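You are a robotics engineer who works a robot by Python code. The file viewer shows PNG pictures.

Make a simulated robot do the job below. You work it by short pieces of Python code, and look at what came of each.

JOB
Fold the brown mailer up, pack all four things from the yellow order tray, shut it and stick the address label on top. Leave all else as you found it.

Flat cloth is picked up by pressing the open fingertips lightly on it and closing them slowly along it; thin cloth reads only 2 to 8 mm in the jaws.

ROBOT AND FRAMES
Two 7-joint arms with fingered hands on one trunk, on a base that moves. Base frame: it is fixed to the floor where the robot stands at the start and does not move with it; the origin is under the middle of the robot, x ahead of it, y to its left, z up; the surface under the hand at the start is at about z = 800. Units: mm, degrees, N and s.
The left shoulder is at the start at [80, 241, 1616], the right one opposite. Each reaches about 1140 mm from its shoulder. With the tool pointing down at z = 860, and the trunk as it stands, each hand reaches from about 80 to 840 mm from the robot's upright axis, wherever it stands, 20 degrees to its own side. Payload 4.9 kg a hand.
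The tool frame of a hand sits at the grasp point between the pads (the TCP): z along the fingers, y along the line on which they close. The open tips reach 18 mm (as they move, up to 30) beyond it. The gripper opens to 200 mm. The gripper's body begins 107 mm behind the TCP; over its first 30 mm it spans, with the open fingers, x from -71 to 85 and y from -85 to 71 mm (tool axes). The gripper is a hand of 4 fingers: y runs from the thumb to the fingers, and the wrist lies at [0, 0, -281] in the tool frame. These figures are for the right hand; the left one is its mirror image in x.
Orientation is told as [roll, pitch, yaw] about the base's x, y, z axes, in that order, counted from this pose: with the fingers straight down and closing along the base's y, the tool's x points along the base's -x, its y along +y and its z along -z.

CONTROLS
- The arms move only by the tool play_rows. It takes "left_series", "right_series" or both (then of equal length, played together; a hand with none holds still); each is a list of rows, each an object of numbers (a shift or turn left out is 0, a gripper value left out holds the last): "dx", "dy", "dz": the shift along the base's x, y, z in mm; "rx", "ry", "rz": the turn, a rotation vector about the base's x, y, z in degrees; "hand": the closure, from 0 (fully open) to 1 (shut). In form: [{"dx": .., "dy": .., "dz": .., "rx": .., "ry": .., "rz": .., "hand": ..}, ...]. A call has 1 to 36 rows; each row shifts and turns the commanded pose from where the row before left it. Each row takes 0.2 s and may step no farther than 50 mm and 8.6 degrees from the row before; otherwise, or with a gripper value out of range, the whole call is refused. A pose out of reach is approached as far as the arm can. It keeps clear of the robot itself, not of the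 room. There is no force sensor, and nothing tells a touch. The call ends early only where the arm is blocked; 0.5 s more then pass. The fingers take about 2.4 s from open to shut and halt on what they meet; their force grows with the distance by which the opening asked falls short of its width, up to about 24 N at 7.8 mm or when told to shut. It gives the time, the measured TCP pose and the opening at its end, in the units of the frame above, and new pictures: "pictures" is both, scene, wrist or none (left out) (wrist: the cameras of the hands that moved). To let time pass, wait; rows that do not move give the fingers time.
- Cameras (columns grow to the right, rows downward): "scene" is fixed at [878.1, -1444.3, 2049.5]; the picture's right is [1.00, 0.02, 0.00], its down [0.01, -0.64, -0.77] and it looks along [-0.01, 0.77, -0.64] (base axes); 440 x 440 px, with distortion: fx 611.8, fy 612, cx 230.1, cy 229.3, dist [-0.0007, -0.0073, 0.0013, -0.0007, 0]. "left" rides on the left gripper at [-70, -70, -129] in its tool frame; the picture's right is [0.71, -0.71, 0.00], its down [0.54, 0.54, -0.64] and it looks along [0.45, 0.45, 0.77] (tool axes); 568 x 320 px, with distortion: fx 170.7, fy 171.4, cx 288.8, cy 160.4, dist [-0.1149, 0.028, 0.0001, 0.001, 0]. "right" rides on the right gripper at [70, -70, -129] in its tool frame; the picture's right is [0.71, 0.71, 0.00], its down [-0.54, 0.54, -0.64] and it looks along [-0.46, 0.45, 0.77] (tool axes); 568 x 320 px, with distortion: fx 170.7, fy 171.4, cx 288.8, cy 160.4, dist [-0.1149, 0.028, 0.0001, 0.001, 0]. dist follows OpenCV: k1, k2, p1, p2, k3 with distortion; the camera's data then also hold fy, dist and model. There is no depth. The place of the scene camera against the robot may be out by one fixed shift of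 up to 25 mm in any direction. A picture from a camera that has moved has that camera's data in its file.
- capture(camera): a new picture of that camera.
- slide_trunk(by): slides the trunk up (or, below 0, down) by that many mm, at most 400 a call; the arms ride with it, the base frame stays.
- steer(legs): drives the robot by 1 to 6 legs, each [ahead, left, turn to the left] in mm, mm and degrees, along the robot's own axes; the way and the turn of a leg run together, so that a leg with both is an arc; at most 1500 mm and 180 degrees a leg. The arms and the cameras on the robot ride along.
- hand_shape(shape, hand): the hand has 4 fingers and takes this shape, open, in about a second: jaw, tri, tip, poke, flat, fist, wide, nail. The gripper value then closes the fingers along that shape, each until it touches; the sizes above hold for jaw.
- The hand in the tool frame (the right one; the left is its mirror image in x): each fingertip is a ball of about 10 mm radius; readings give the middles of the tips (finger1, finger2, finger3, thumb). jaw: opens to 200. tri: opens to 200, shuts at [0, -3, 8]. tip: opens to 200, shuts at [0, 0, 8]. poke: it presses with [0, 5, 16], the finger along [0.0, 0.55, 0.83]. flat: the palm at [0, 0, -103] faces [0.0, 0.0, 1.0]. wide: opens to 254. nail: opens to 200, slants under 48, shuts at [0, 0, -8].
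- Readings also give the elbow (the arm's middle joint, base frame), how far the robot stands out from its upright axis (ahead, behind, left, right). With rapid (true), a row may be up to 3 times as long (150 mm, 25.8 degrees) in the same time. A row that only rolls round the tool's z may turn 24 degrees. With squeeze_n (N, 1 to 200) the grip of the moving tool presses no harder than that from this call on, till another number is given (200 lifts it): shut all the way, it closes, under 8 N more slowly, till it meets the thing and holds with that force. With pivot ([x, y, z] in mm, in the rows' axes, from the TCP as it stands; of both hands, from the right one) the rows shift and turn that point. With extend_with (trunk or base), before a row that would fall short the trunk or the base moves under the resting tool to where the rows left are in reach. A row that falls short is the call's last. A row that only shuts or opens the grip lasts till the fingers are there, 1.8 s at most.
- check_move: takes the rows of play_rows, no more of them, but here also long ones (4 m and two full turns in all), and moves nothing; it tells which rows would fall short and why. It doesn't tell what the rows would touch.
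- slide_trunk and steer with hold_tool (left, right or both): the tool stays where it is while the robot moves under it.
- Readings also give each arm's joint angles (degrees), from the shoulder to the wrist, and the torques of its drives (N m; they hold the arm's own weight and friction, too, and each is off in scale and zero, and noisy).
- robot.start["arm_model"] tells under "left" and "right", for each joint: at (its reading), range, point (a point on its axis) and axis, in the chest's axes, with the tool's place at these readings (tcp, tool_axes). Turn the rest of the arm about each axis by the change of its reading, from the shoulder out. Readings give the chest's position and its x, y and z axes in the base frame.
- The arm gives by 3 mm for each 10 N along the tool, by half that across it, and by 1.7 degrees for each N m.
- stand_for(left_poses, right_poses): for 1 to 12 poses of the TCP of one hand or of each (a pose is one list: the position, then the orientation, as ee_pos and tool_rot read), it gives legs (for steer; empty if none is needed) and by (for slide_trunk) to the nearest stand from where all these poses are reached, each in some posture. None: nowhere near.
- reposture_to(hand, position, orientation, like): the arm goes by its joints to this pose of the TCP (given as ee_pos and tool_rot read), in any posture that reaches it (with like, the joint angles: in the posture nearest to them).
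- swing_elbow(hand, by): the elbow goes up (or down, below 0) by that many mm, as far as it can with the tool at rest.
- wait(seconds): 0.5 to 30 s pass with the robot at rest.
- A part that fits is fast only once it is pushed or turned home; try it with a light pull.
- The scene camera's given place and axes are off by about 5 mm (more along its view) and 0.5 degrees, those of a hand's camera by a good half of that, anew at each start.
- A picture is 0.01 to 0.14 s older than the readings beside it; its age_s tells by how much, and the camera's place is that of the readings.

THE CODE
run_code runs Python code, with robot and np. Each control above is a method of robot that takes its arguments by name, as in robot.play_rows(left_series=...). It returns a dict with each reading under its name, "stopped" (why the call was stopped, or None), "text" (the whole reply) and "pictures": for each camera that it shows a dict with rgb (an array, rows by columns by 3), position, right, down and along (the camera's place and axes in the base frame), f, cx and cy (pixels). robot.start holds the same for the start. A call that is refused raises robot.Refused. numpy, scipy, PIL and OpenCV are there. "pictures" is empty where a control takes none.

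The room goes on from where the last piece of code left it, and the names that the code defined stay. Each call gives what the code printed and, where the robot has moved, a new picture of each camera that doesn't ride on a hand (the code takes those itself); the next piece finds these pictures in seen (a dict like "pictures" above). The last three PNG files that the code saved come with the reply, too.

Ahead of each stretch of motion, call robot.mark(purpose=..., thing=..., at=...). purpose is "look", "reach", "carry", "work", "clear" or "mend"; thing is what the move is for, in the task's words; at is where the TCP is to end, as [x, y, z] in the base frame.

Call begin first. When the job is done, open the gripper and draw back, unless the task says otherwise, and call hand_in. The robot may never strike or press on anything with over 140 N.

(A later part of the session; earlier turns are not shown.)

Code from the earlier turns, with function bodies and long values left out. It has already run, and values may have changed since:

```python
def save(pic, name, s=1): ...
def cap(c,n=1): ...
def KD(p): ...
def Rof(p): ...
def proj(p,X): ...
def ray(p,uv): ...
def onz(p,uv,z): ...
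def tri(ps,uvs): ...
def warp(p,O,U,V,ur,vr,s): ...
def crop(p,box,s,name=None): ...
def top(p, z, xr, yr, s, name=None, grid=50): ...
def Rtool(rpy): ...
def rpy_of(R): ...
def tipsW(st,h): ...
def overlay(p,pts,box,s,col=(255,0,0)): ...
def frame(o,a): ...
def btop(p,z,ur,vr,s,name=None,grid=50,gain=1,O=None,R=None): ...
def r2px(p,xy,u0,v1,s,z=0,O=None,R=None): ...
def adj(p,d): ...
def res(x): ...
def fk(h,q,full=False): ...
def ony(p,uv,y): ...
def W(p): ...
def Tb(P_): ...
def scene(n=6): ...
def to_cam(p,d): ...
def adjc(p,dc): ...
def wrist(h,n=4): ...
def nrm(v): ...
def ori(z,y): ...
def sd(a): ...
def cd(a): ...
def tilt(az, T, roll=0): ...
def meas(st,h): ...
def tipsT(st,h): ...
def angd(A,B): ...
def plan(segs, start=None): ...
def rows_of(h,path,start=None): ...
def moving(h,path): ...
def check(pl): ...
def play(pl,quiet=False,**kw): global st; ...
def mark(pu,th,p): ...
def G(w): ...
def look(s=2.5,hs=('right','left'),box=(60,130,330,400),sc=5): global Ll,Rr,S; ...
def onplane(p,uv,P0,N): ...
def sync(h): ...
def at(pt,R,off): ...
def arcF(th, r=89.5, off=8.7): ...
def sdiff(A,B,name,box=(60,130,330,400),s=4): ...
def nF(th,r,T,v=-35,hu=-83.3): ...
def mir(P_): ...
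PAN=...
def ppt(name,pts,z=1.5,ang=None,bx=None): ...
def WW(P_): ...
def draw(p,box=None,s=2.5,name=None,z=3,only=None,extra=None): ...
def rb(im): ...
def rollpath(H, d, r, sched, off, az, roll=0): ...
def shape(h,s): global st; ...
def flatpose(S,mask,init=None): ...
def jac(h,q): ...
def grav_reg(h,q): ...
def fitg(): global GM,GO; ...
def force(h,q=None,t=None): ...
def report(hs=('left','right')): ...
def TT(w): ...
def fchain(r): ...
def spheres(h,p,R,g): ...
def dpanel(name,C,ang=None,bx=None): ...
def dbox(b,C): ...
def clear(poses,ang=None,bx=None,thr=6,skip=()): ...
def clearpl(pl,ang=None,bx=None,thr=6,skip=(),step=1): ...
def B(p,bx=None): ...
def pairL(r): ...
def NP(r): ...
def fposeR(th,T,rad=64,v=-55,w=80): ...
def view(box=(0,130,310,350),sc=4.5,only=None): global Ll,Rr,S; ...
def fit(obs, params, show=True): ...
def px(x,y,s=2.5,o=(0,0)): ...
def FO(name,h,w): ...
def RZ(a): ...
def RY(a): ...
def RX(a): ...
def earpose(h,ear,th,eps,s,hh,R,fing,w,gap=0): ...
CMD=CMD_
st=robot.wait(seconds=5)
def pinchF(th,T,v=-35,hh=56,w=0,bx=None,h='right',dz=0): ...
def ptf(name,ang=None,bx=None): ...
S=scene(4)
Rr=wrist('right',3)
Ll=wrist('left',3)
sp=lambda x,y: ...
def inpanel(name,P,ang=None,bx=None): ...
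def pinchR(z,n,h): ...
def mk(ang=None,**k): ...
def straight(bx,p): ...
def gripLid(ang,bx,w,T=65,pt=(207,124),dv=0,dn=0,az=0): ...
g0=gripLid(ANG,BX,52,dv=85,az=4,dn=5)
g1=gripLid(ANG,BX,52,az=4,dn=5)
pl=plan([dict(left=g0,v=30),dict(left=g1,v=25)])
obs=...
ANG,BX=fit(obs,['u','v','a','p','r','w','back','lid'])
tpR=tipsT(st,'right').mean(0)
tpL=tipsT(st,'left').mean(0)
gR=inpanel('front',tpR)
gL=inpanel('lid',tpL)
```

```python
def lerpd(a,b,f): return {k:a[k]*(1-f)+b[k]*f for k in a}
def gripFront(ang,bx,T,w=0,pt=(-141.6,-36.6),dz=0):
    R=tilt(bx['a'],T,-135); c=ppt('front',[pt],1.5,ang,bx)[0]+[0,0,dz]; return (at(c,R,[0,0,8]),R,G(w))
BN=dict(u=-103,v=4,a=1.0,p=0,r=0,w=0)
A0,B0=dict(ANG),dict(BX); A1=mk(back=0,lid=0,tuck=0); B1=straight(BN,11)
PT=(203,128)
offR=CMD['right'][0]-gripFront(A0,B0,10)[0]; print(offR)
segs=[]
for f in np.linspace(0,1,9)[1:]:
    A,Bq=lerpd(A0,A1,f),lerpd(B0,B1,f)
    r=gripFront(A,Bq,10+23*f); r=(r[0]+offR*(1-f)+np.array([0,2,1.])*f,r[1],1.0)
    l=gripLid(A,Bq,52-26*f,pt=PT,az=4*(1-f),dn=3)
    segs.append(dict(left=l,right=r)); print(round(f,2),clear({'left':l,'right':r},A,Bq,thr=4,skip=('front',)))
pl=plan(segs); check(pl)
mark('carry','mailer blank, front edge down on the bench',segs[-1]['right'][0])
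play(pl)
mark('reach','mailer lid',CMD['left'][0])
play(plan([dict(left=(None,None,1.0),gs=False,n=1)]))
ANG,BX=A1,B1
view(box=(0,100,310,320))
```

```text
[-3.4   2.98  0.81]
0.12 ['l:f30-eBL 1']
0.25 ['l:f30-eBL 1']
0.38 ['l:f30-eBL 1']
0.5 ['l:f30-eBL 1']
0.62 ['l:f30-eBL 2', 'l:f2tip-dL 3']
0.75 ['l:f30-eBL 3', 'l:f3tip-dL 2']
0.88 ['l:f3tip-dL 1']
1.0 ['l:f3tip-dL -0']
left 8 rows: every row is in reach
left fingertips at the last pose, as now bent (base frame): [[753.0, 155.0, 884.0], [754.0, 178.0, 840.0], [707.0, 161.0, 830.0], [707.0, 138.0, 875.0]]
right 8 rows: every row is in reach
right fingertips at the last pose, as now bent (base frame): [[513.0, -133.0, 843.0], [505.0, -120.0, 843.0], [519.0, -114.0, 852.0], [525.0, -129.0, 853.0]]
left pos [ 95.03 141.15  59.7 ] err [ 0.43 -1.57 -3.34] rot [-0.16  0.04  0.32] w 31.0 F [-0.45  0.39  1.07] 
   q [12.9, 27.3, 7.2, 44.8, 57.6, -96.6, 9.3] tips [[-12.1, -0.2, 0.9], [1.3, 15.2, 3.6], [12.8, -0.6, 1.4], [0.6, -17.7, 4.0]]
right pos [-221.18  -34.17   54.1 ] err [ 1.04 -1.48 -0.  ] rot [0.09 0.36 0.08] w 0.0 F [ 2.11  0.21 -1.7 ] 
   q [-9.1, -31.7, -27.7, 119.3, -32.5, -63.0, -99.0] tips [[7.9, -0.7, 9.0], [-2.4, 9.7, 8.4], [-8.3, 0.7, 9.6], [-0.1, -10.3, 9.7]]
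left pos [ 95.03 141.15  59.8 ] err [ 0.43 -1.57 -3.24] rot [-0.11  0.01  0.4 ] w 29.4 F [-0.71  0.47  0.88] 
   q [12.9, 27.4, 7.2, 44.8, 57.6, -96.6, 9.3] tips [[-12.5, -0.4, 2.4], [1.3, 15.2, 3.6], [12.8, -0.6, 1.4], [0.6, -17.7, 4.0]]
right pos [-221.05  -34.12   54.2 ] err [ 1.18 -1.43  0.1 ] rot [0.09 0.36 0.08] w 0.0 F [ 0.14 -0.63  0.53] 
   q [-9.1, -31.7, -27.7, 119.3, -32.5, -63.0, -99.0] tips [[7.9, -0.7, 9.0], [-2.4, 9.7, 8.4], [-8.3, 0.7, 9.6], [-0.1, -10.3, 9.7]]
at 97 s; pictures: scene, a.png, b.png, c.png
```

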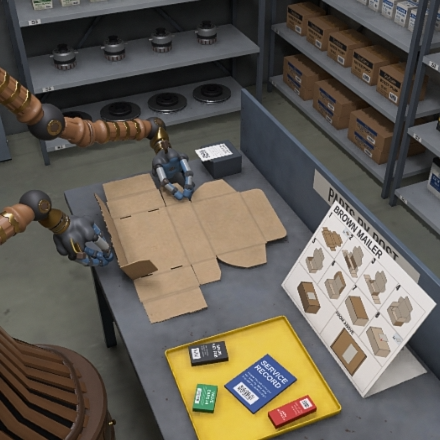

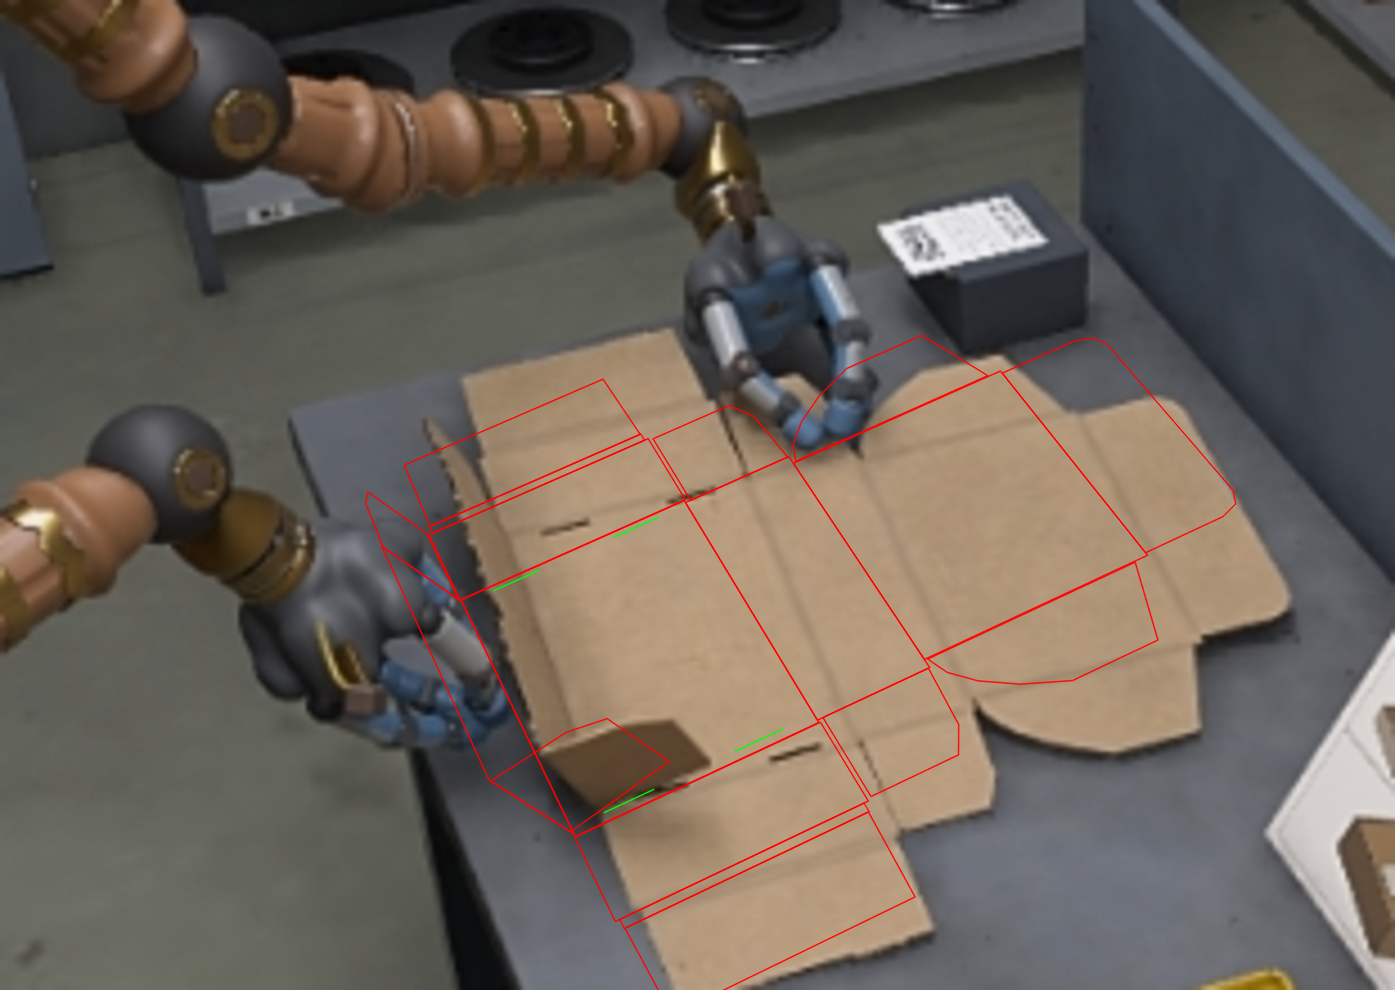

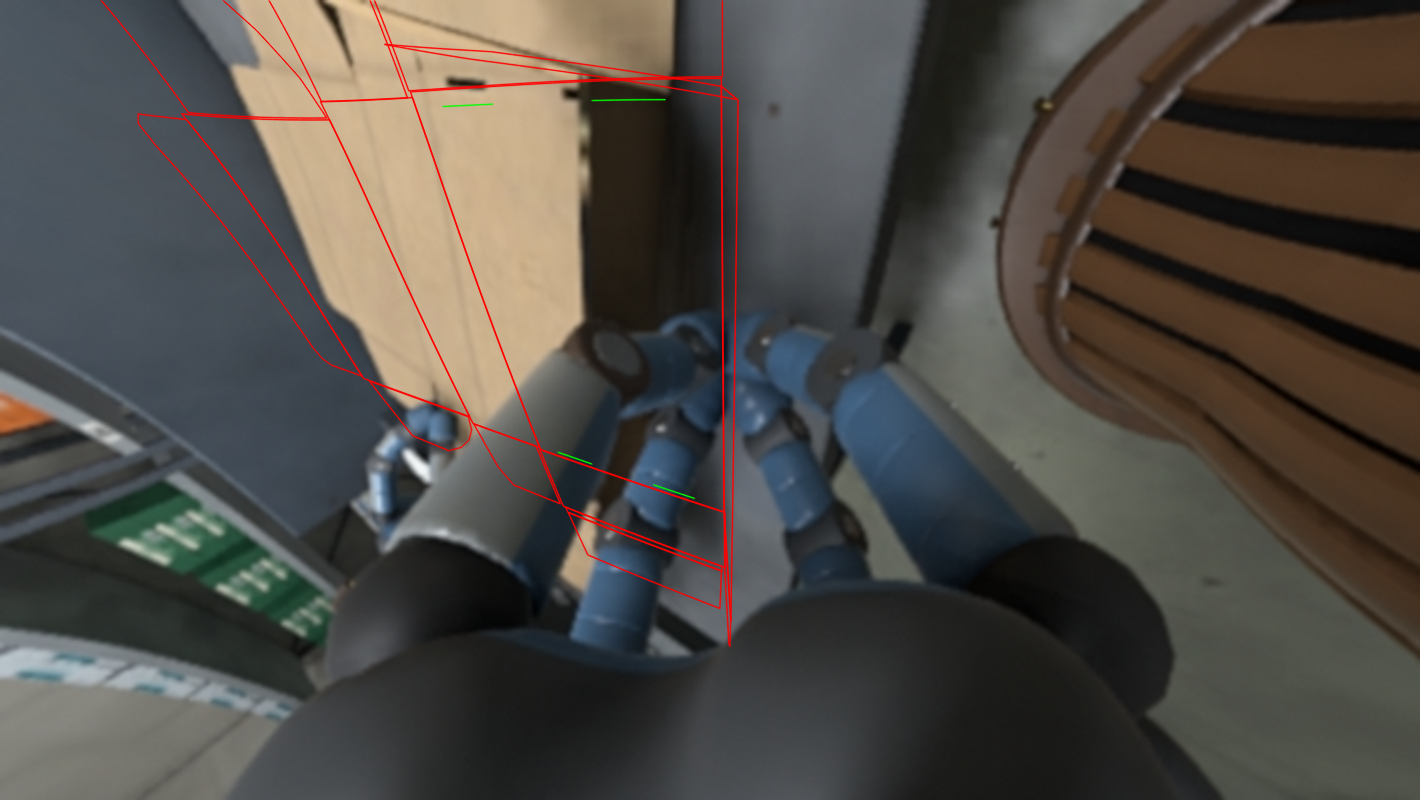

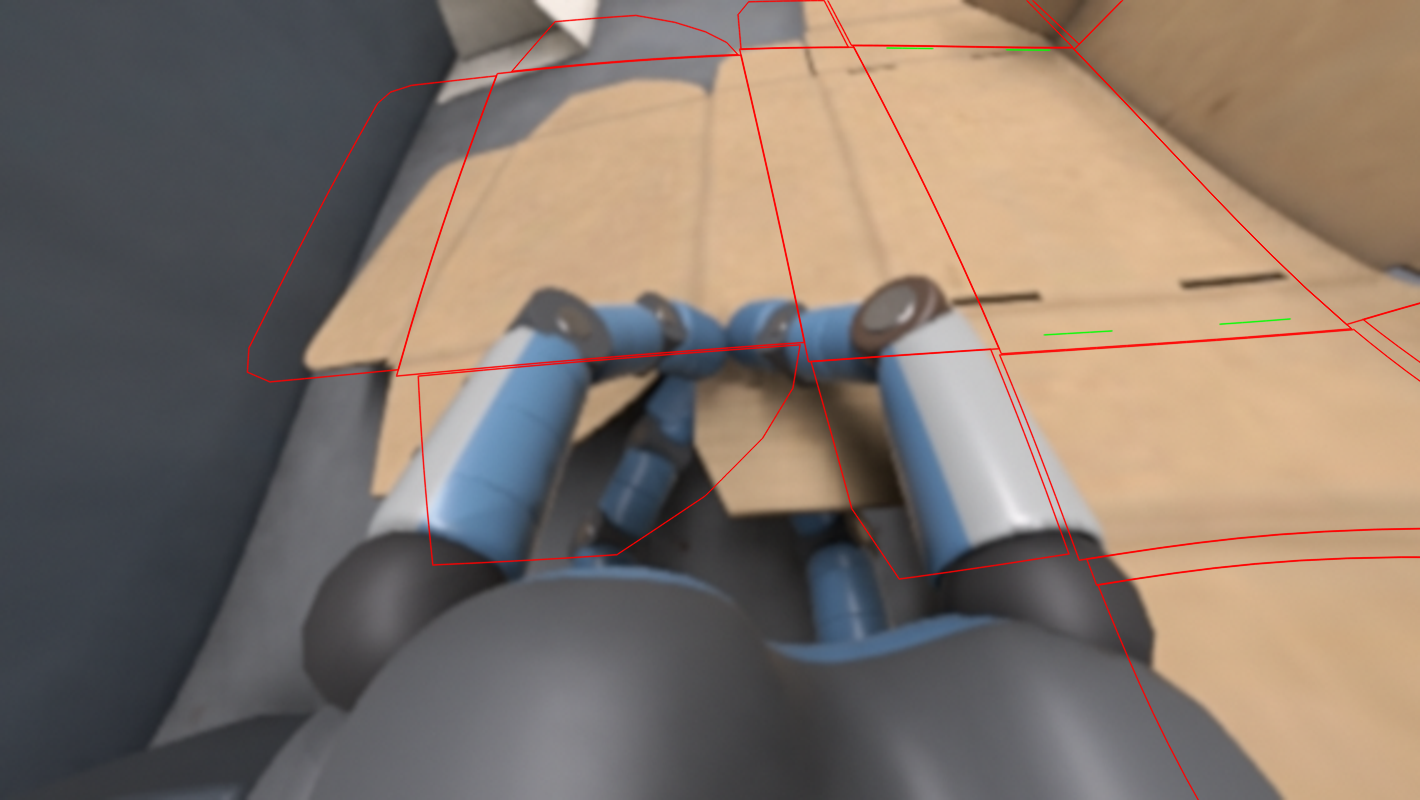

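```python
obs=[(S,'iL',(-81,301),sp(462,377)),(S,'iL',(81,301),sp(672,328)),(S,'iR',(81,-301),sp(934,932)),(S,'base',(46,-124.5),sp(795,753)),(S,'base',(46,124.5),sp(690,495)),(S,'base',(-46,124.5),sp(565,527)),
(S,'dR',(305,-194),sp(1200,730)),(S,'dL',(305,194),sp(1002,355)),(S,'lid',(336,-119),sp(1197,638)),
(Ll,'base',(46,124.5),px(995,298)),(Ll,'base',(-46,124.5),px(1234,280)),(Ll,'eBL',(152,210),px(728,515)),(Ll,'dL',(305,194),px(372,495)),(Ll,'lid',(336,119),px(388,360)),
(Rr,'base',(46,-124.5),px(466,83)),(S,'front',(-168.5,-128),sp(541,752)),(S,'eFL',(-152,210),sp(428,420))]
ANG,BX=fit(obs,['u','v','a','p','r','w','back','lid','eBL','front','iL'])
view(box=(0,120,310,340))
for i,p in enumerate(tipsT(st,'left')): print(i,p.round(1),inpanel('back',p).round(1))
print(clear({h:(*meas(st,h),1.0) for h in CMD},thr=8))
for k in PAN: print(k,ppt(k,PAN[k][3],0)[:,2].round(0))
```

```text
{'u': np.float64(-70.9), 'v': np.float64(-0.5), 'a': np.float64(-3.7), 'p': np.float64(-2.8), 'r': np.float64(7.9), 'w': np.float64(33.2), 'back': np.float64(-4.5), 'lid': np.float64(3.7), 'eBL': np.float64(9.3), 'front': np.float64(66.5), 'iL': np.float64(-0.9)} res [-0.3  0.3  0.4  0.3 -0.   0.1 -2.8  0.9 -0.2  0.3 -0.2 -0.2 -0.  -0.1 -0.2 -0.2  0.1  0.   0.2 -0.1 -0.   0.5  0.3  0.6  0.1 -0.4 -0.3  0.3  0.3
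 -0.4  0.3 -1.2  0.3 -0.1  0.2 -0.   0.1  0.3  0.  -0.1  0.  -0.1  0.1 -1.8  0.   0.1  0.9  0.9  1.8 -0.9 -0.9]
0 [101.6 134.6  68.5] [164.2 148.8  17.3]
1 [107.1 142.1  49.8] [169.8 153.9  -2.1]
2 [ 87.5 144.1  49.8] [150.1 154.7  -2.8]
3 [ 80.  133.3  66.4] [142.8 146.   15. ]
['l:thtip-back 7', 'l:f2tip-eBL -5', 'l:f2tip-dL 1', 'r:th1-front -4']
base [ 7. 15. 51. 43.]
front [  8.  81. 116.  43.]
back [16. 13. 48. 51.]
lid [14. 20. 53. 47.]
tuck [21. 23. 24. 26. 53. 54. 55. 53.]
eFL [ 46.  58. 113. 119. 115.]
eBL [51. 75. 73. 66. 48.]
dL [47. 50. 53. 57. 60. 62. 53.]
oL [43. 54. 62. 51.]
sL [54. 55. 63. 62.]
iL [55. 65. 73. 63.]
eFR [ 11.  45. 100. 100.  80.]
eBR [15.  4.  2.  5. 13.]
dR [14. 12. 10.  8.  7.  9. 20.]
oR [ 7. -4.  4. 15.]
sR [-4. -5.  3.  4.]
iR [ -5. -16.  -8.   3.]
at 97 s; pictures: a.png, b.png, c.png
```

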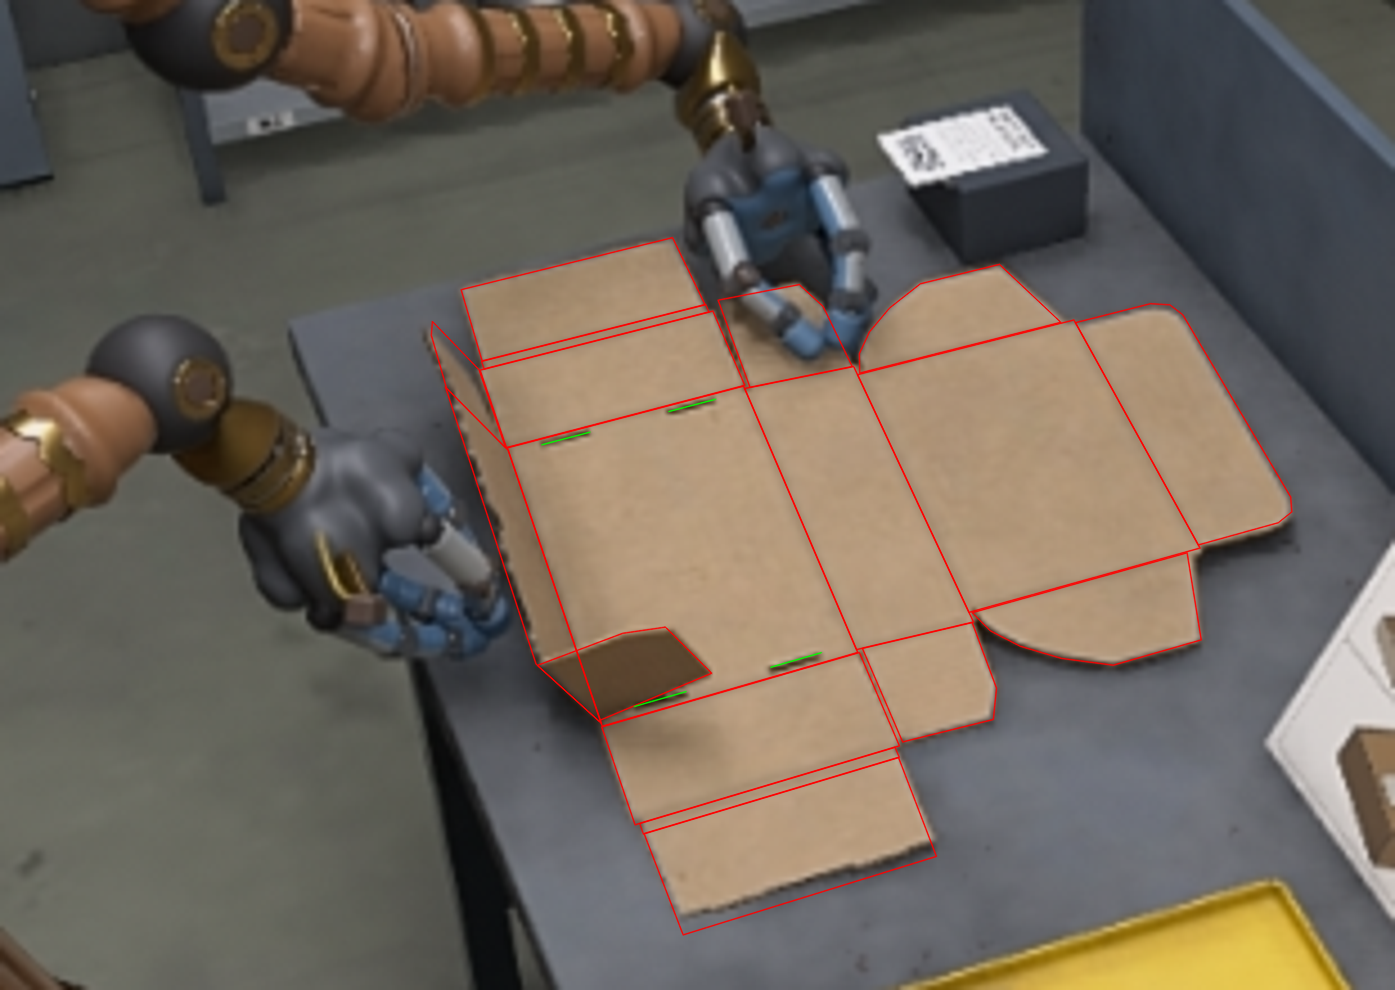

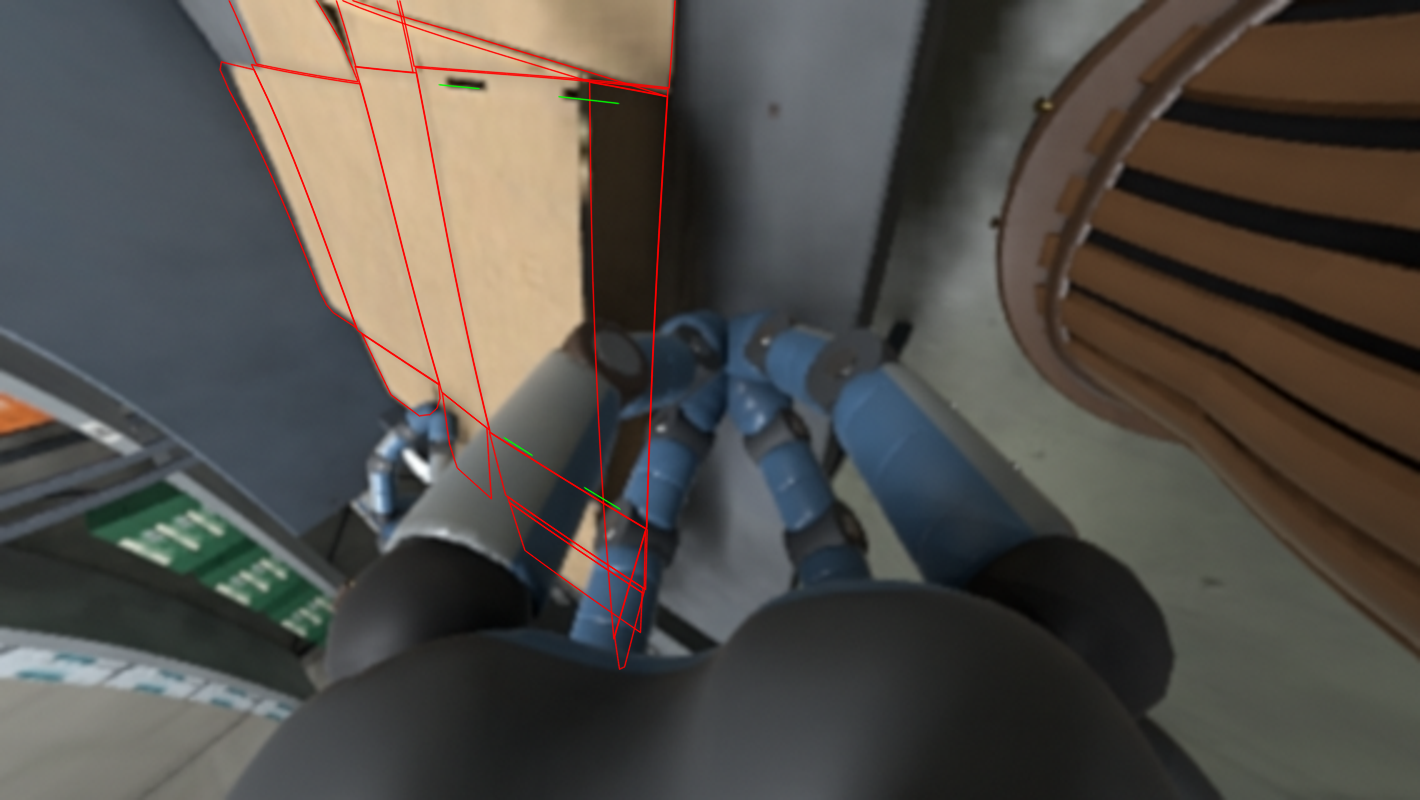

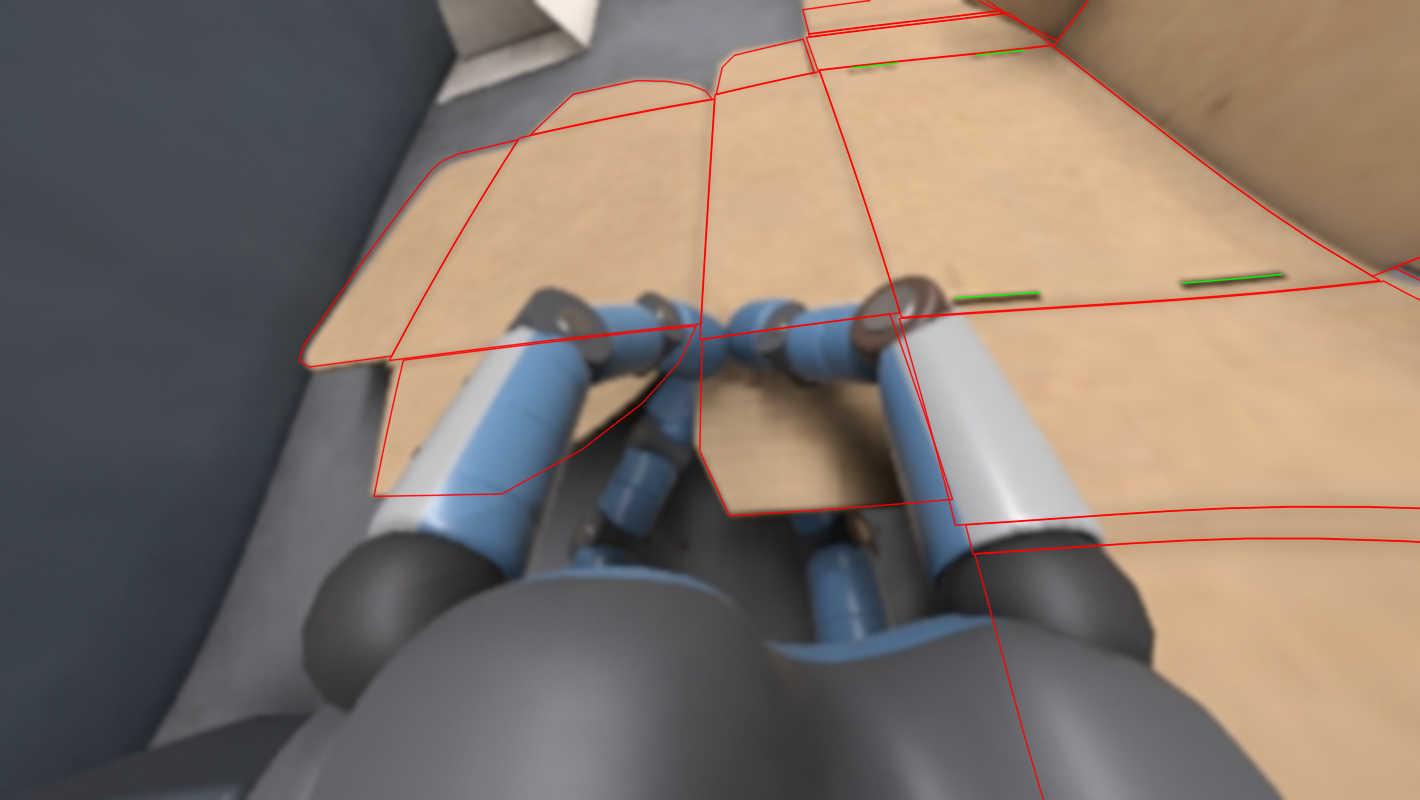

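```python
ANG['oR']=6
def Lroll(c,rho,w,T=65,az=0):
    z=RZ(-az)@np.array([0,-sd(T),-cd(T)]); R=pinchR(z,[-sd(rho),0,cd(rho)],'left'); return (at(c,R,[0,0,8]),R,G(w))
def Rtip(c,z,w=0,cam=(0,-1,0)):
    R=pinchR(z,cam,'right'); return (at(c,R,[0,0,8]),R,G(w))
cL=CMD['left'][0]+CMD['left'][1]@[0,0,8]; print(cL)
L1=Lroll(cL+[0,-6,12],-4,68)
# blank as it will lie once its front edge is pushed down
fh=ppt('base',[(-86.5,0)])[0]; print(fh)
Bd=straight(dict(u=fh[0]+84,v=-1,a=-3.7,p=0,r=0,w=0),13.5); Ad=mk(back=0,lid=0,eBL=3,oR=0)
zR=nrm([sd(6),sd(20),-cd(20)])
c3=ppt('oL',[(-52,160)],15,Ad,Bd)[0]; print(c3)
R3=Rtip(c3,zR); R2=Rtip(c3+[5,-5,85],zR); 
R1=Rtip([-218,0,125],nrm([sd(20),sd(8),-cd(20)])); R1b=Rtip([-160,90,140],nrm([sd(10),sd(16),-cd(16)]))
R0=(CMD['right'][0]+[-14,0,22],CMD['right'][1],1.0)
pl=plan([dict(right=R0),dict(right=R1,v=45),dict(right=R1b,left=L1,v=45),dict(right=R2,v=45),dict(right=R3,v=30)])
clearpl(pl,thr=4); check(pl)
print(clear({'left':L1,'right':R3},Ad,Bd))
for k in ('f2','f3'): print(k,inpanel('back',L1[0]+L1[1]@FO(k,'left',68),Ad,Bd).round(1))
```

```text
[ 94.73 135.47  59.66]
[-157.11    4.83   26.26]
[-114.36  162.     22.64]
0 ['l:f2tip-eBL -7', 'l:f22-dL 2']
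1 ['l:f2tip-eBL -7', 'l:f22-dL 2']
2 ['l:f2tip-eBL -7', 'l:f22-dL 2']
3 ['l:f3tip-eBL -4', 'l:f2tip-dL -0']
4 ['l:f3tip-eBL -2', 'l:f2tip-dL -3']
5 ['l:f3tip-eBL -0', 'l:f2tip-dL -3']
6 ['l:f3tip-eBL 0', 'l:f2tip-dL 1', 'l:f30-oL 3', 'l:f30-sL 3', 'l:f30-iL 3']
7 ['l:f3tip-eBL 0', 'l:f2tip-dL 1', 'l:f30-oL 3', 'l:f30-sL 3', 'l:f30-iL 3']
8 ['l:f3tip-eBL 0', 'l:f2tip-dL 1', 'l:f30-oL 3', 'l:f30-sL 3', 'l:f30-iL 3']
9 ['l:f3tip-eBL 0', 'l:f2tip-dL 1', 'l:f30-oL 3', 'l:f30-sL 3', 'l:f30-iL 3']
10 ['l:f3tip-eBL 0', 'l:f2tip-dL 1', 'l:f30-oL 3', 'l:f30-sL 3', 'l:f30-iL 3', 'r:f12-base -2', 'r:f10-front -4', 'r:f20-eFL -3', 'r:f1tip-oL -10']
11 ['l:f3tip-eBL 0', 'l:f2tip-dL 1', 'l:f30-oL 3', 'l:f30-sL 3', 'l:f30-iL 3', 'r:th1-base -10', 'r:f10-front -10', 'r:f20-eFL -10', 'r:f21-oL -10']
left 12 rows: every row is in reach
left fingertips at the last pose, as now bent (base frame): [[739.0, 158.0, 878.0], [736.0, 164.0, 861.0], [720.0, 156.0, 865.0], [723.0, 146.0, 882.0]]
right 12 rows: every row is in reach
right fingertips at the last pose, as now bent (base frame): [[528.0, 89.0, 819.0], [521.0, 101.0, 824.0], [532.0, 105.0, 824.0], [539.0, 94.0, 820.0]]
['l:f31-eBL -10', 'l:f30-oL -4', 'l:f30-sL -1', 'l:f30-iL 3', 'r:th2-base 5', 'r:f10-front 6', 'r:thtip-oL -3']
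f2 [184.2 157.  -22.4]
f3 [125.1 150.9  -3.8]
at 97 s; pictures: scene
```

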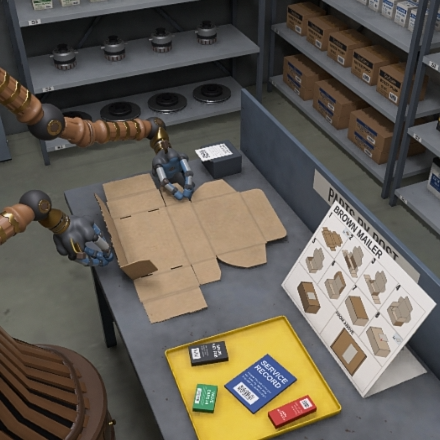

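```python
L1=Lroll(cL+[2,-6,8],1,56,az=2)
for pch in (13,14,15,16):
    Bd=straight(dict(u=fh[0]+84,v=-1,a=-3.7,p=0,r=0,w=0),pch); print(pch,clear({'left':L1},Ad,Bd,thr=5))
Bd=straight(dict(u=fh[0]+84,v=-1,a=-3.7,p=0,r=0,w=0),14)
c3=ppt('oL',[(-55,158)],19.5,Ad,Bd)[0]+[0,2,0]
R3=Rtip(c3,zR); R2=Rtip(c3+[8,-5,80],zR)
print(clear({'right':R3},Ad,Bd,thr=8))
pl=plan([dict(right=R0),dict(right=R1,v=45),dict(right=R1b,v=45),dict(right=R2,left=L1,v=45,gs=True),dict(right=R3,v=20)])
check(pl)
mark('mend','mailer blank, draw it back over the left fingers',R3[0])
play(pl)
ANG,BX=Ad,Bd
view(box=(0,110,310,330))
```

```text
13 ['l:f31-eBL -2']
14 ['l:f31-eBL 1']
15 ['l:f31-eBL 4']
16 ['l:f1tip-dL 2']
['r:f10-front 5', 'r:thtip-oL 2']
left 15 rows: every row is in reach
left fingertips at the last pose, as now bent (base frame): [[741.0, 158.0, 875.0], [740.0, 165.0, 858.0], [723.0, 158.0, 860.0], [724.0, 148.0, 877.0]]
right 15 rows: every row is in reach
right fingertips at the last pose, as now bent (base frame): [[524.0, 88.0, 823.0], [517.0, 101.0, 828.0], [529.0, 104.0, 827.0], [535.0, 93.0, 824.0]]
left pos [ 95.13 136.28  68.5 ] err [-1.85 -0.44 -2.54] rot [-0.14 -0.07  0.18] w 55.2 F [-0.15  0.23  1.07] 
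   q [12.1, 29.3, 7.3, 43.0, 56.5, -98.5, 19.3] tips [[-37.5, -0.2, 8.9], [0.4, 37.4, 8.1], [37.4, 0.7, 7.9], [-0.1, -36.6, 8.0]]
right pos [-119.05  159.01   34.3 ] err [ 0.1  -0.52  0.28] rot [ 0.16  0.43 -0.13] w 0.0 F [ 0.94  0.57 -2.2 ] 
   q [-9.3, 4.5, -34.7, 94.2, 13.0, -79.7, -92.2] tips [[7.9, -0.7, 9.0], [-2.4, 9.7, 8.4], [-8.3, 0.7, 9.6], [-0.1, -10.3, 9.7]]
at 101 s; pictures: scene, a.png, b.png, c.png
```

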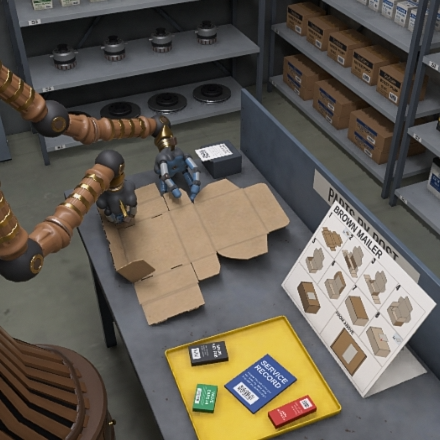

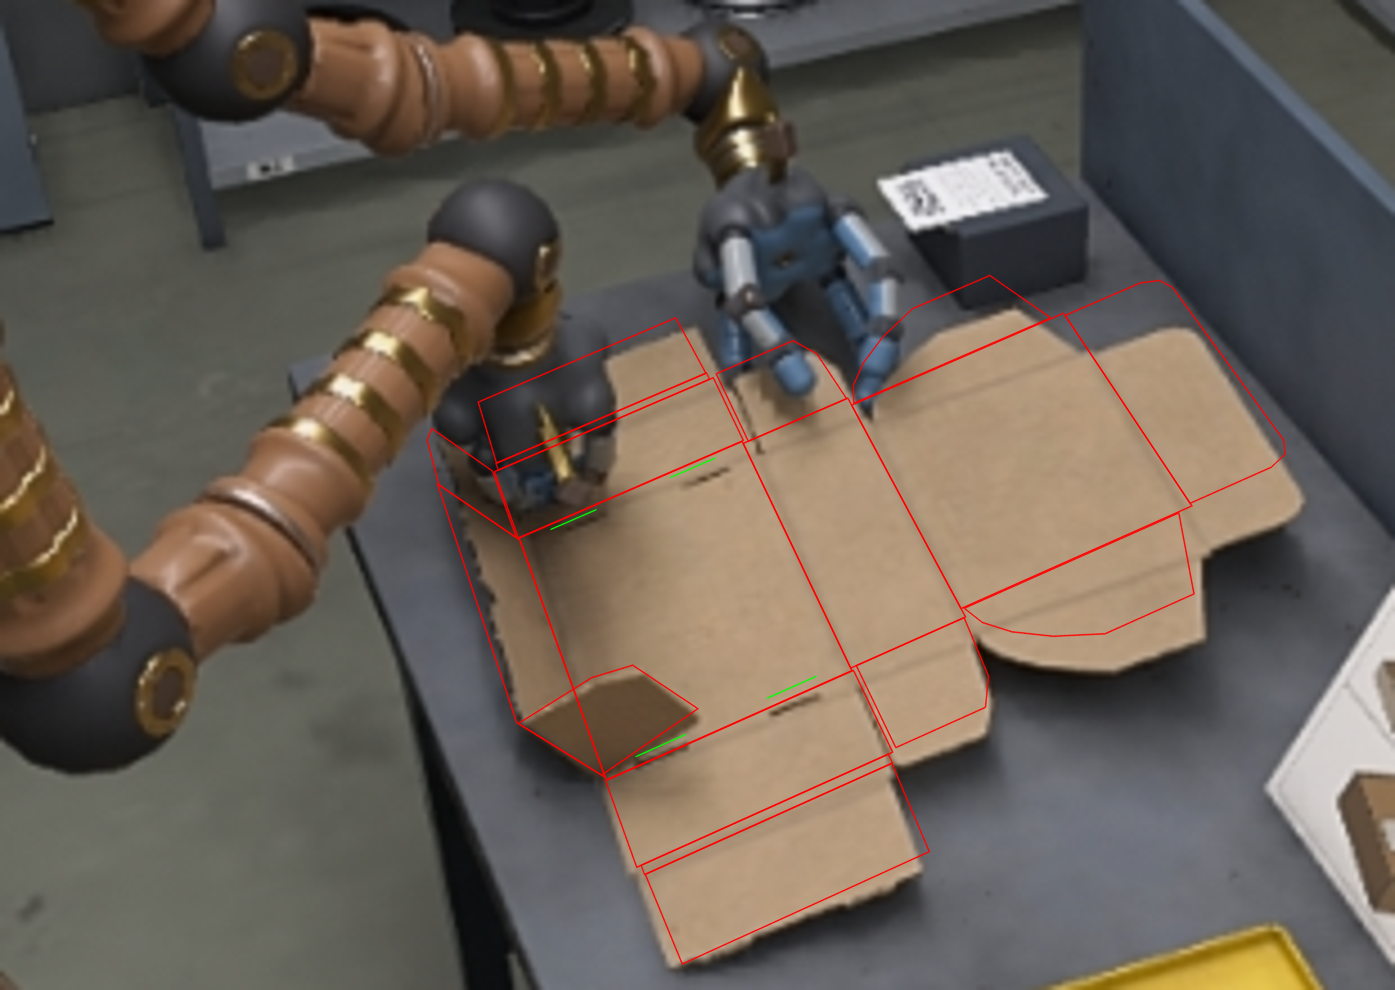

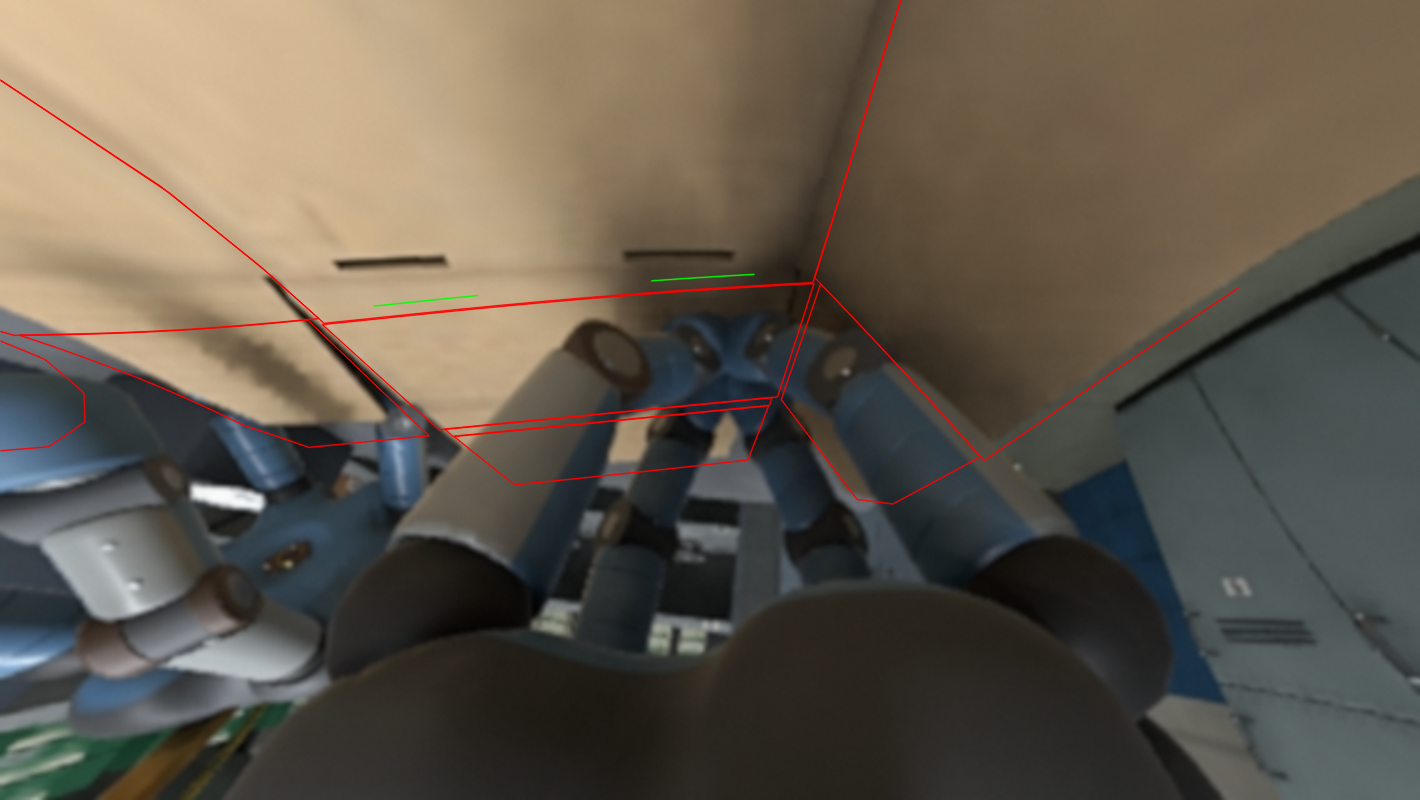

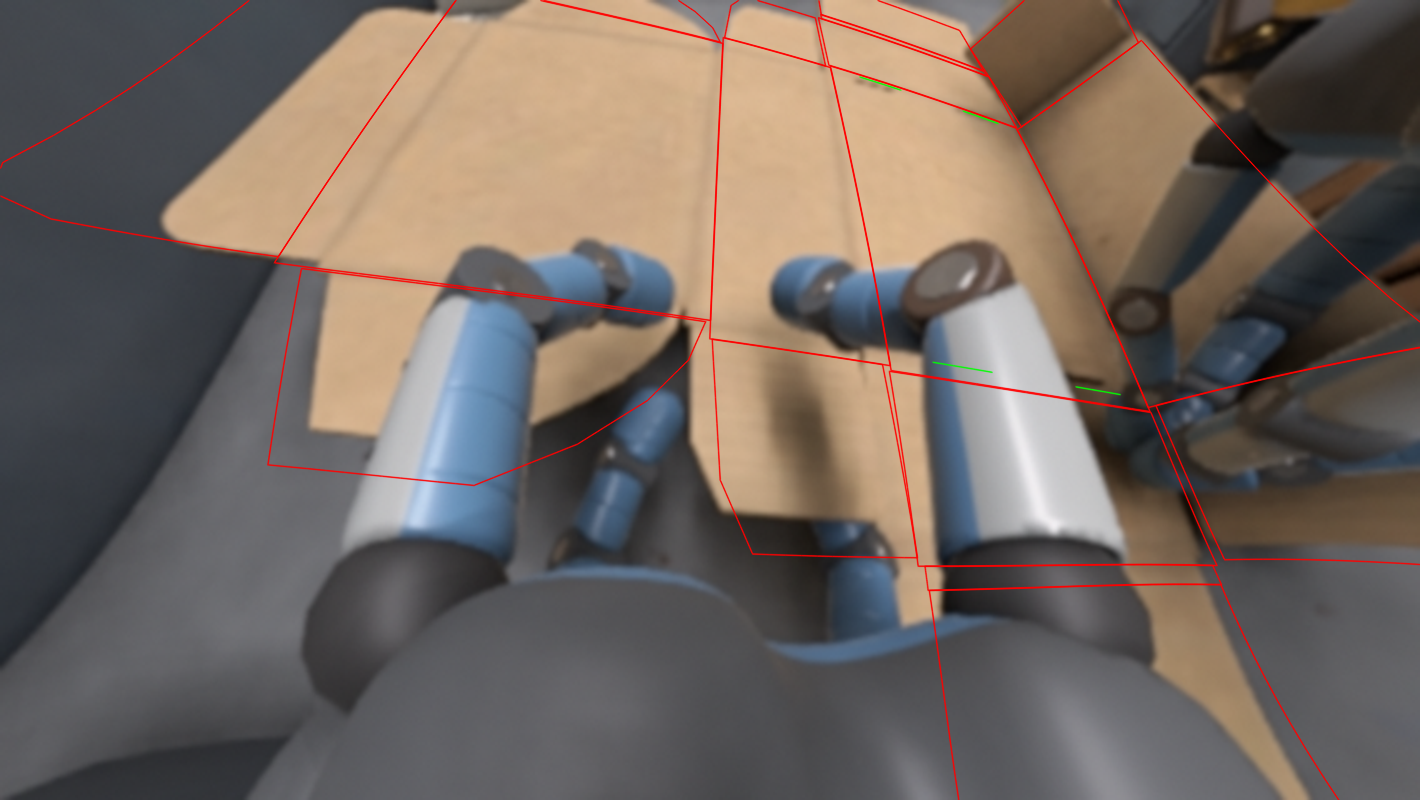

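```python
sp=lambda x,y: px(x,y,4.5,(0,110))
obs=[(S,'iL',(81,301),sp(697,328)),(S,'iR',(81,-301),sp(922,868)),(S,'iR',(-81,-301),sp(672,968)),(S,'base',(46,-124.5),sp(793,705)),(S,'base',(46,124.5),sp(708,478)),
(S,'dR',(305,-194),sp(1205,637)),(S,'dL',(305,194),sp(1015,310)),(S,'lid',(336,-119),sp(1205,558)),
(Rr,'base',(46,124.5),px(391,262)),(Rr,'base',(-46,124.5),px(679,255)),(Ll,'eBL',(152,210),px(722,512)),(Ll,'dL',(305,194),px(309,429)),(Ll,'lid',(168,122),px(684,310))]
ANG,BX=fit(obs,['u','v','a','p','r','w','back','lid','eBL'])
for h in CMD:
    for i,p in enumerate(tipsT(st,h)): print(h,i,p.round(1),inpanel('back' if h=='left' else 'base',p).round(1))
print(clear({h:(*meas(st,h),CMD[h][2]) for h in CMD},thr=12))
print(ppt('base',PAN['base'][3],0).round(1))
```

```text
{'u': np.float64(-68.5), 'v': np.float64(-8.7), 'a': np.float64(-5.8), 'p': np.float64(-11.7), 'r': np.float64(-0.1), 'w': np.float64(34.8), 'back': np.float64(2.3), 'lid': np.float64(-6.2), 'eBL': np.float64(8.7)} res [-0.1 -0.3 -0.5 -0.9  0.  -0.3 -0.6  0.4  0.2  0.1 -0.6 -0.5 -0.1 -0.1 -0.1  0.3  0.   0.2  0.2 -0.3 -0.3  1.4 -1.  -0.2  0.4  0.4  0.9  0.3 -0.6
 -0.4 -1.  -1.2  0.2  0.6  1.   0.3 -0.2  1.6 -1.3]
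left 0 [120.3 116.   89.4] [185.7 143.2  31.8]
left 1 [121.9 139.1  41.3] [173.4 166.4 -14.6]
left 2 [ 69.9 141.4  40.3] [122.6 163.4  -3.2]
left 3 [ 68.2 119.2  88.2] [134.7 141.   43.1]
right 0 [-123.   156.4   23.3] [-70.1 158.7  20.7]
right 1 [-123.6  169.9   28.8] [-70.9 172.1  26.6]
right 2 [-113.   168.3   28.1] [-60.5 171.5  23.6]
right 3 [-110.5  155.5   23.5] [-57.8 159.1  18.4]
['l:f3tip-eBL -2', 'l:f2tip-dL 11', 'l:f31-oL -3', 'l:f30-sL -5', 'l:f30-iL -6', 'r:f10-front -2', 'r:f11-eFL 0', 'r:thtip-oL 6']
[[-164.3 -130.1    0.2]
 [   3.7 -147.3   35. ]
 [  30.4  112.4   34.6]
 [-137.7  129.6   -0.3]]
at 101 s; pictures: none, as the robot has not moved
```

```python
L2=Lroll(cL+[2,-6,10],8,54,az=2)
R4=(CMD['right'][0]+[-34,2,-3],CMD['right'][1],1.0)
mark('mend','mailer blank, draw it back over the left fingers',R4[0])
play(plan([dict(right=R4,left=L2,n=5)]))
BX['u']-=18; BX['a']+=5; BX['v']+=8
view(box=(0,110,310,330))
```

```text
left pos [ 96.45 134.58  70.9 ] err [-0.53 -2.13 -2.14] rot [-0.05  0.02  0.28] w 55.2 F [0.18 0.35 0.85] 
   q [12.2, 29.1, 6.8, 43.7, 56.9, -98.4, 12.2] tips [[-36.7, -0.1, 8.1], [-0.4, 37.2, 8.1], [36.7, -1.1, 7.6], [-0.1, -36.6, 8.0]]
right pos [-153.56  160.36   30.6 ] err [-0.41 -1.17 -0.42] rot [ 0.16  0.43 -0.13] w 0.0 F [-0.29  0.48 -1.8 ] 
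   q [-9.9, 0.8, -35.2, 97.3, 10.6, -79.6, -91.3] tips [[7.9, -0.7, 9.0], [-2.4, 9.7, 8.4], [-10.7, 0.2, 10.2], [-0.1, -10.3, 9.7]]
at 102 s; pictures: scene, a.png, b.png, c.png
```

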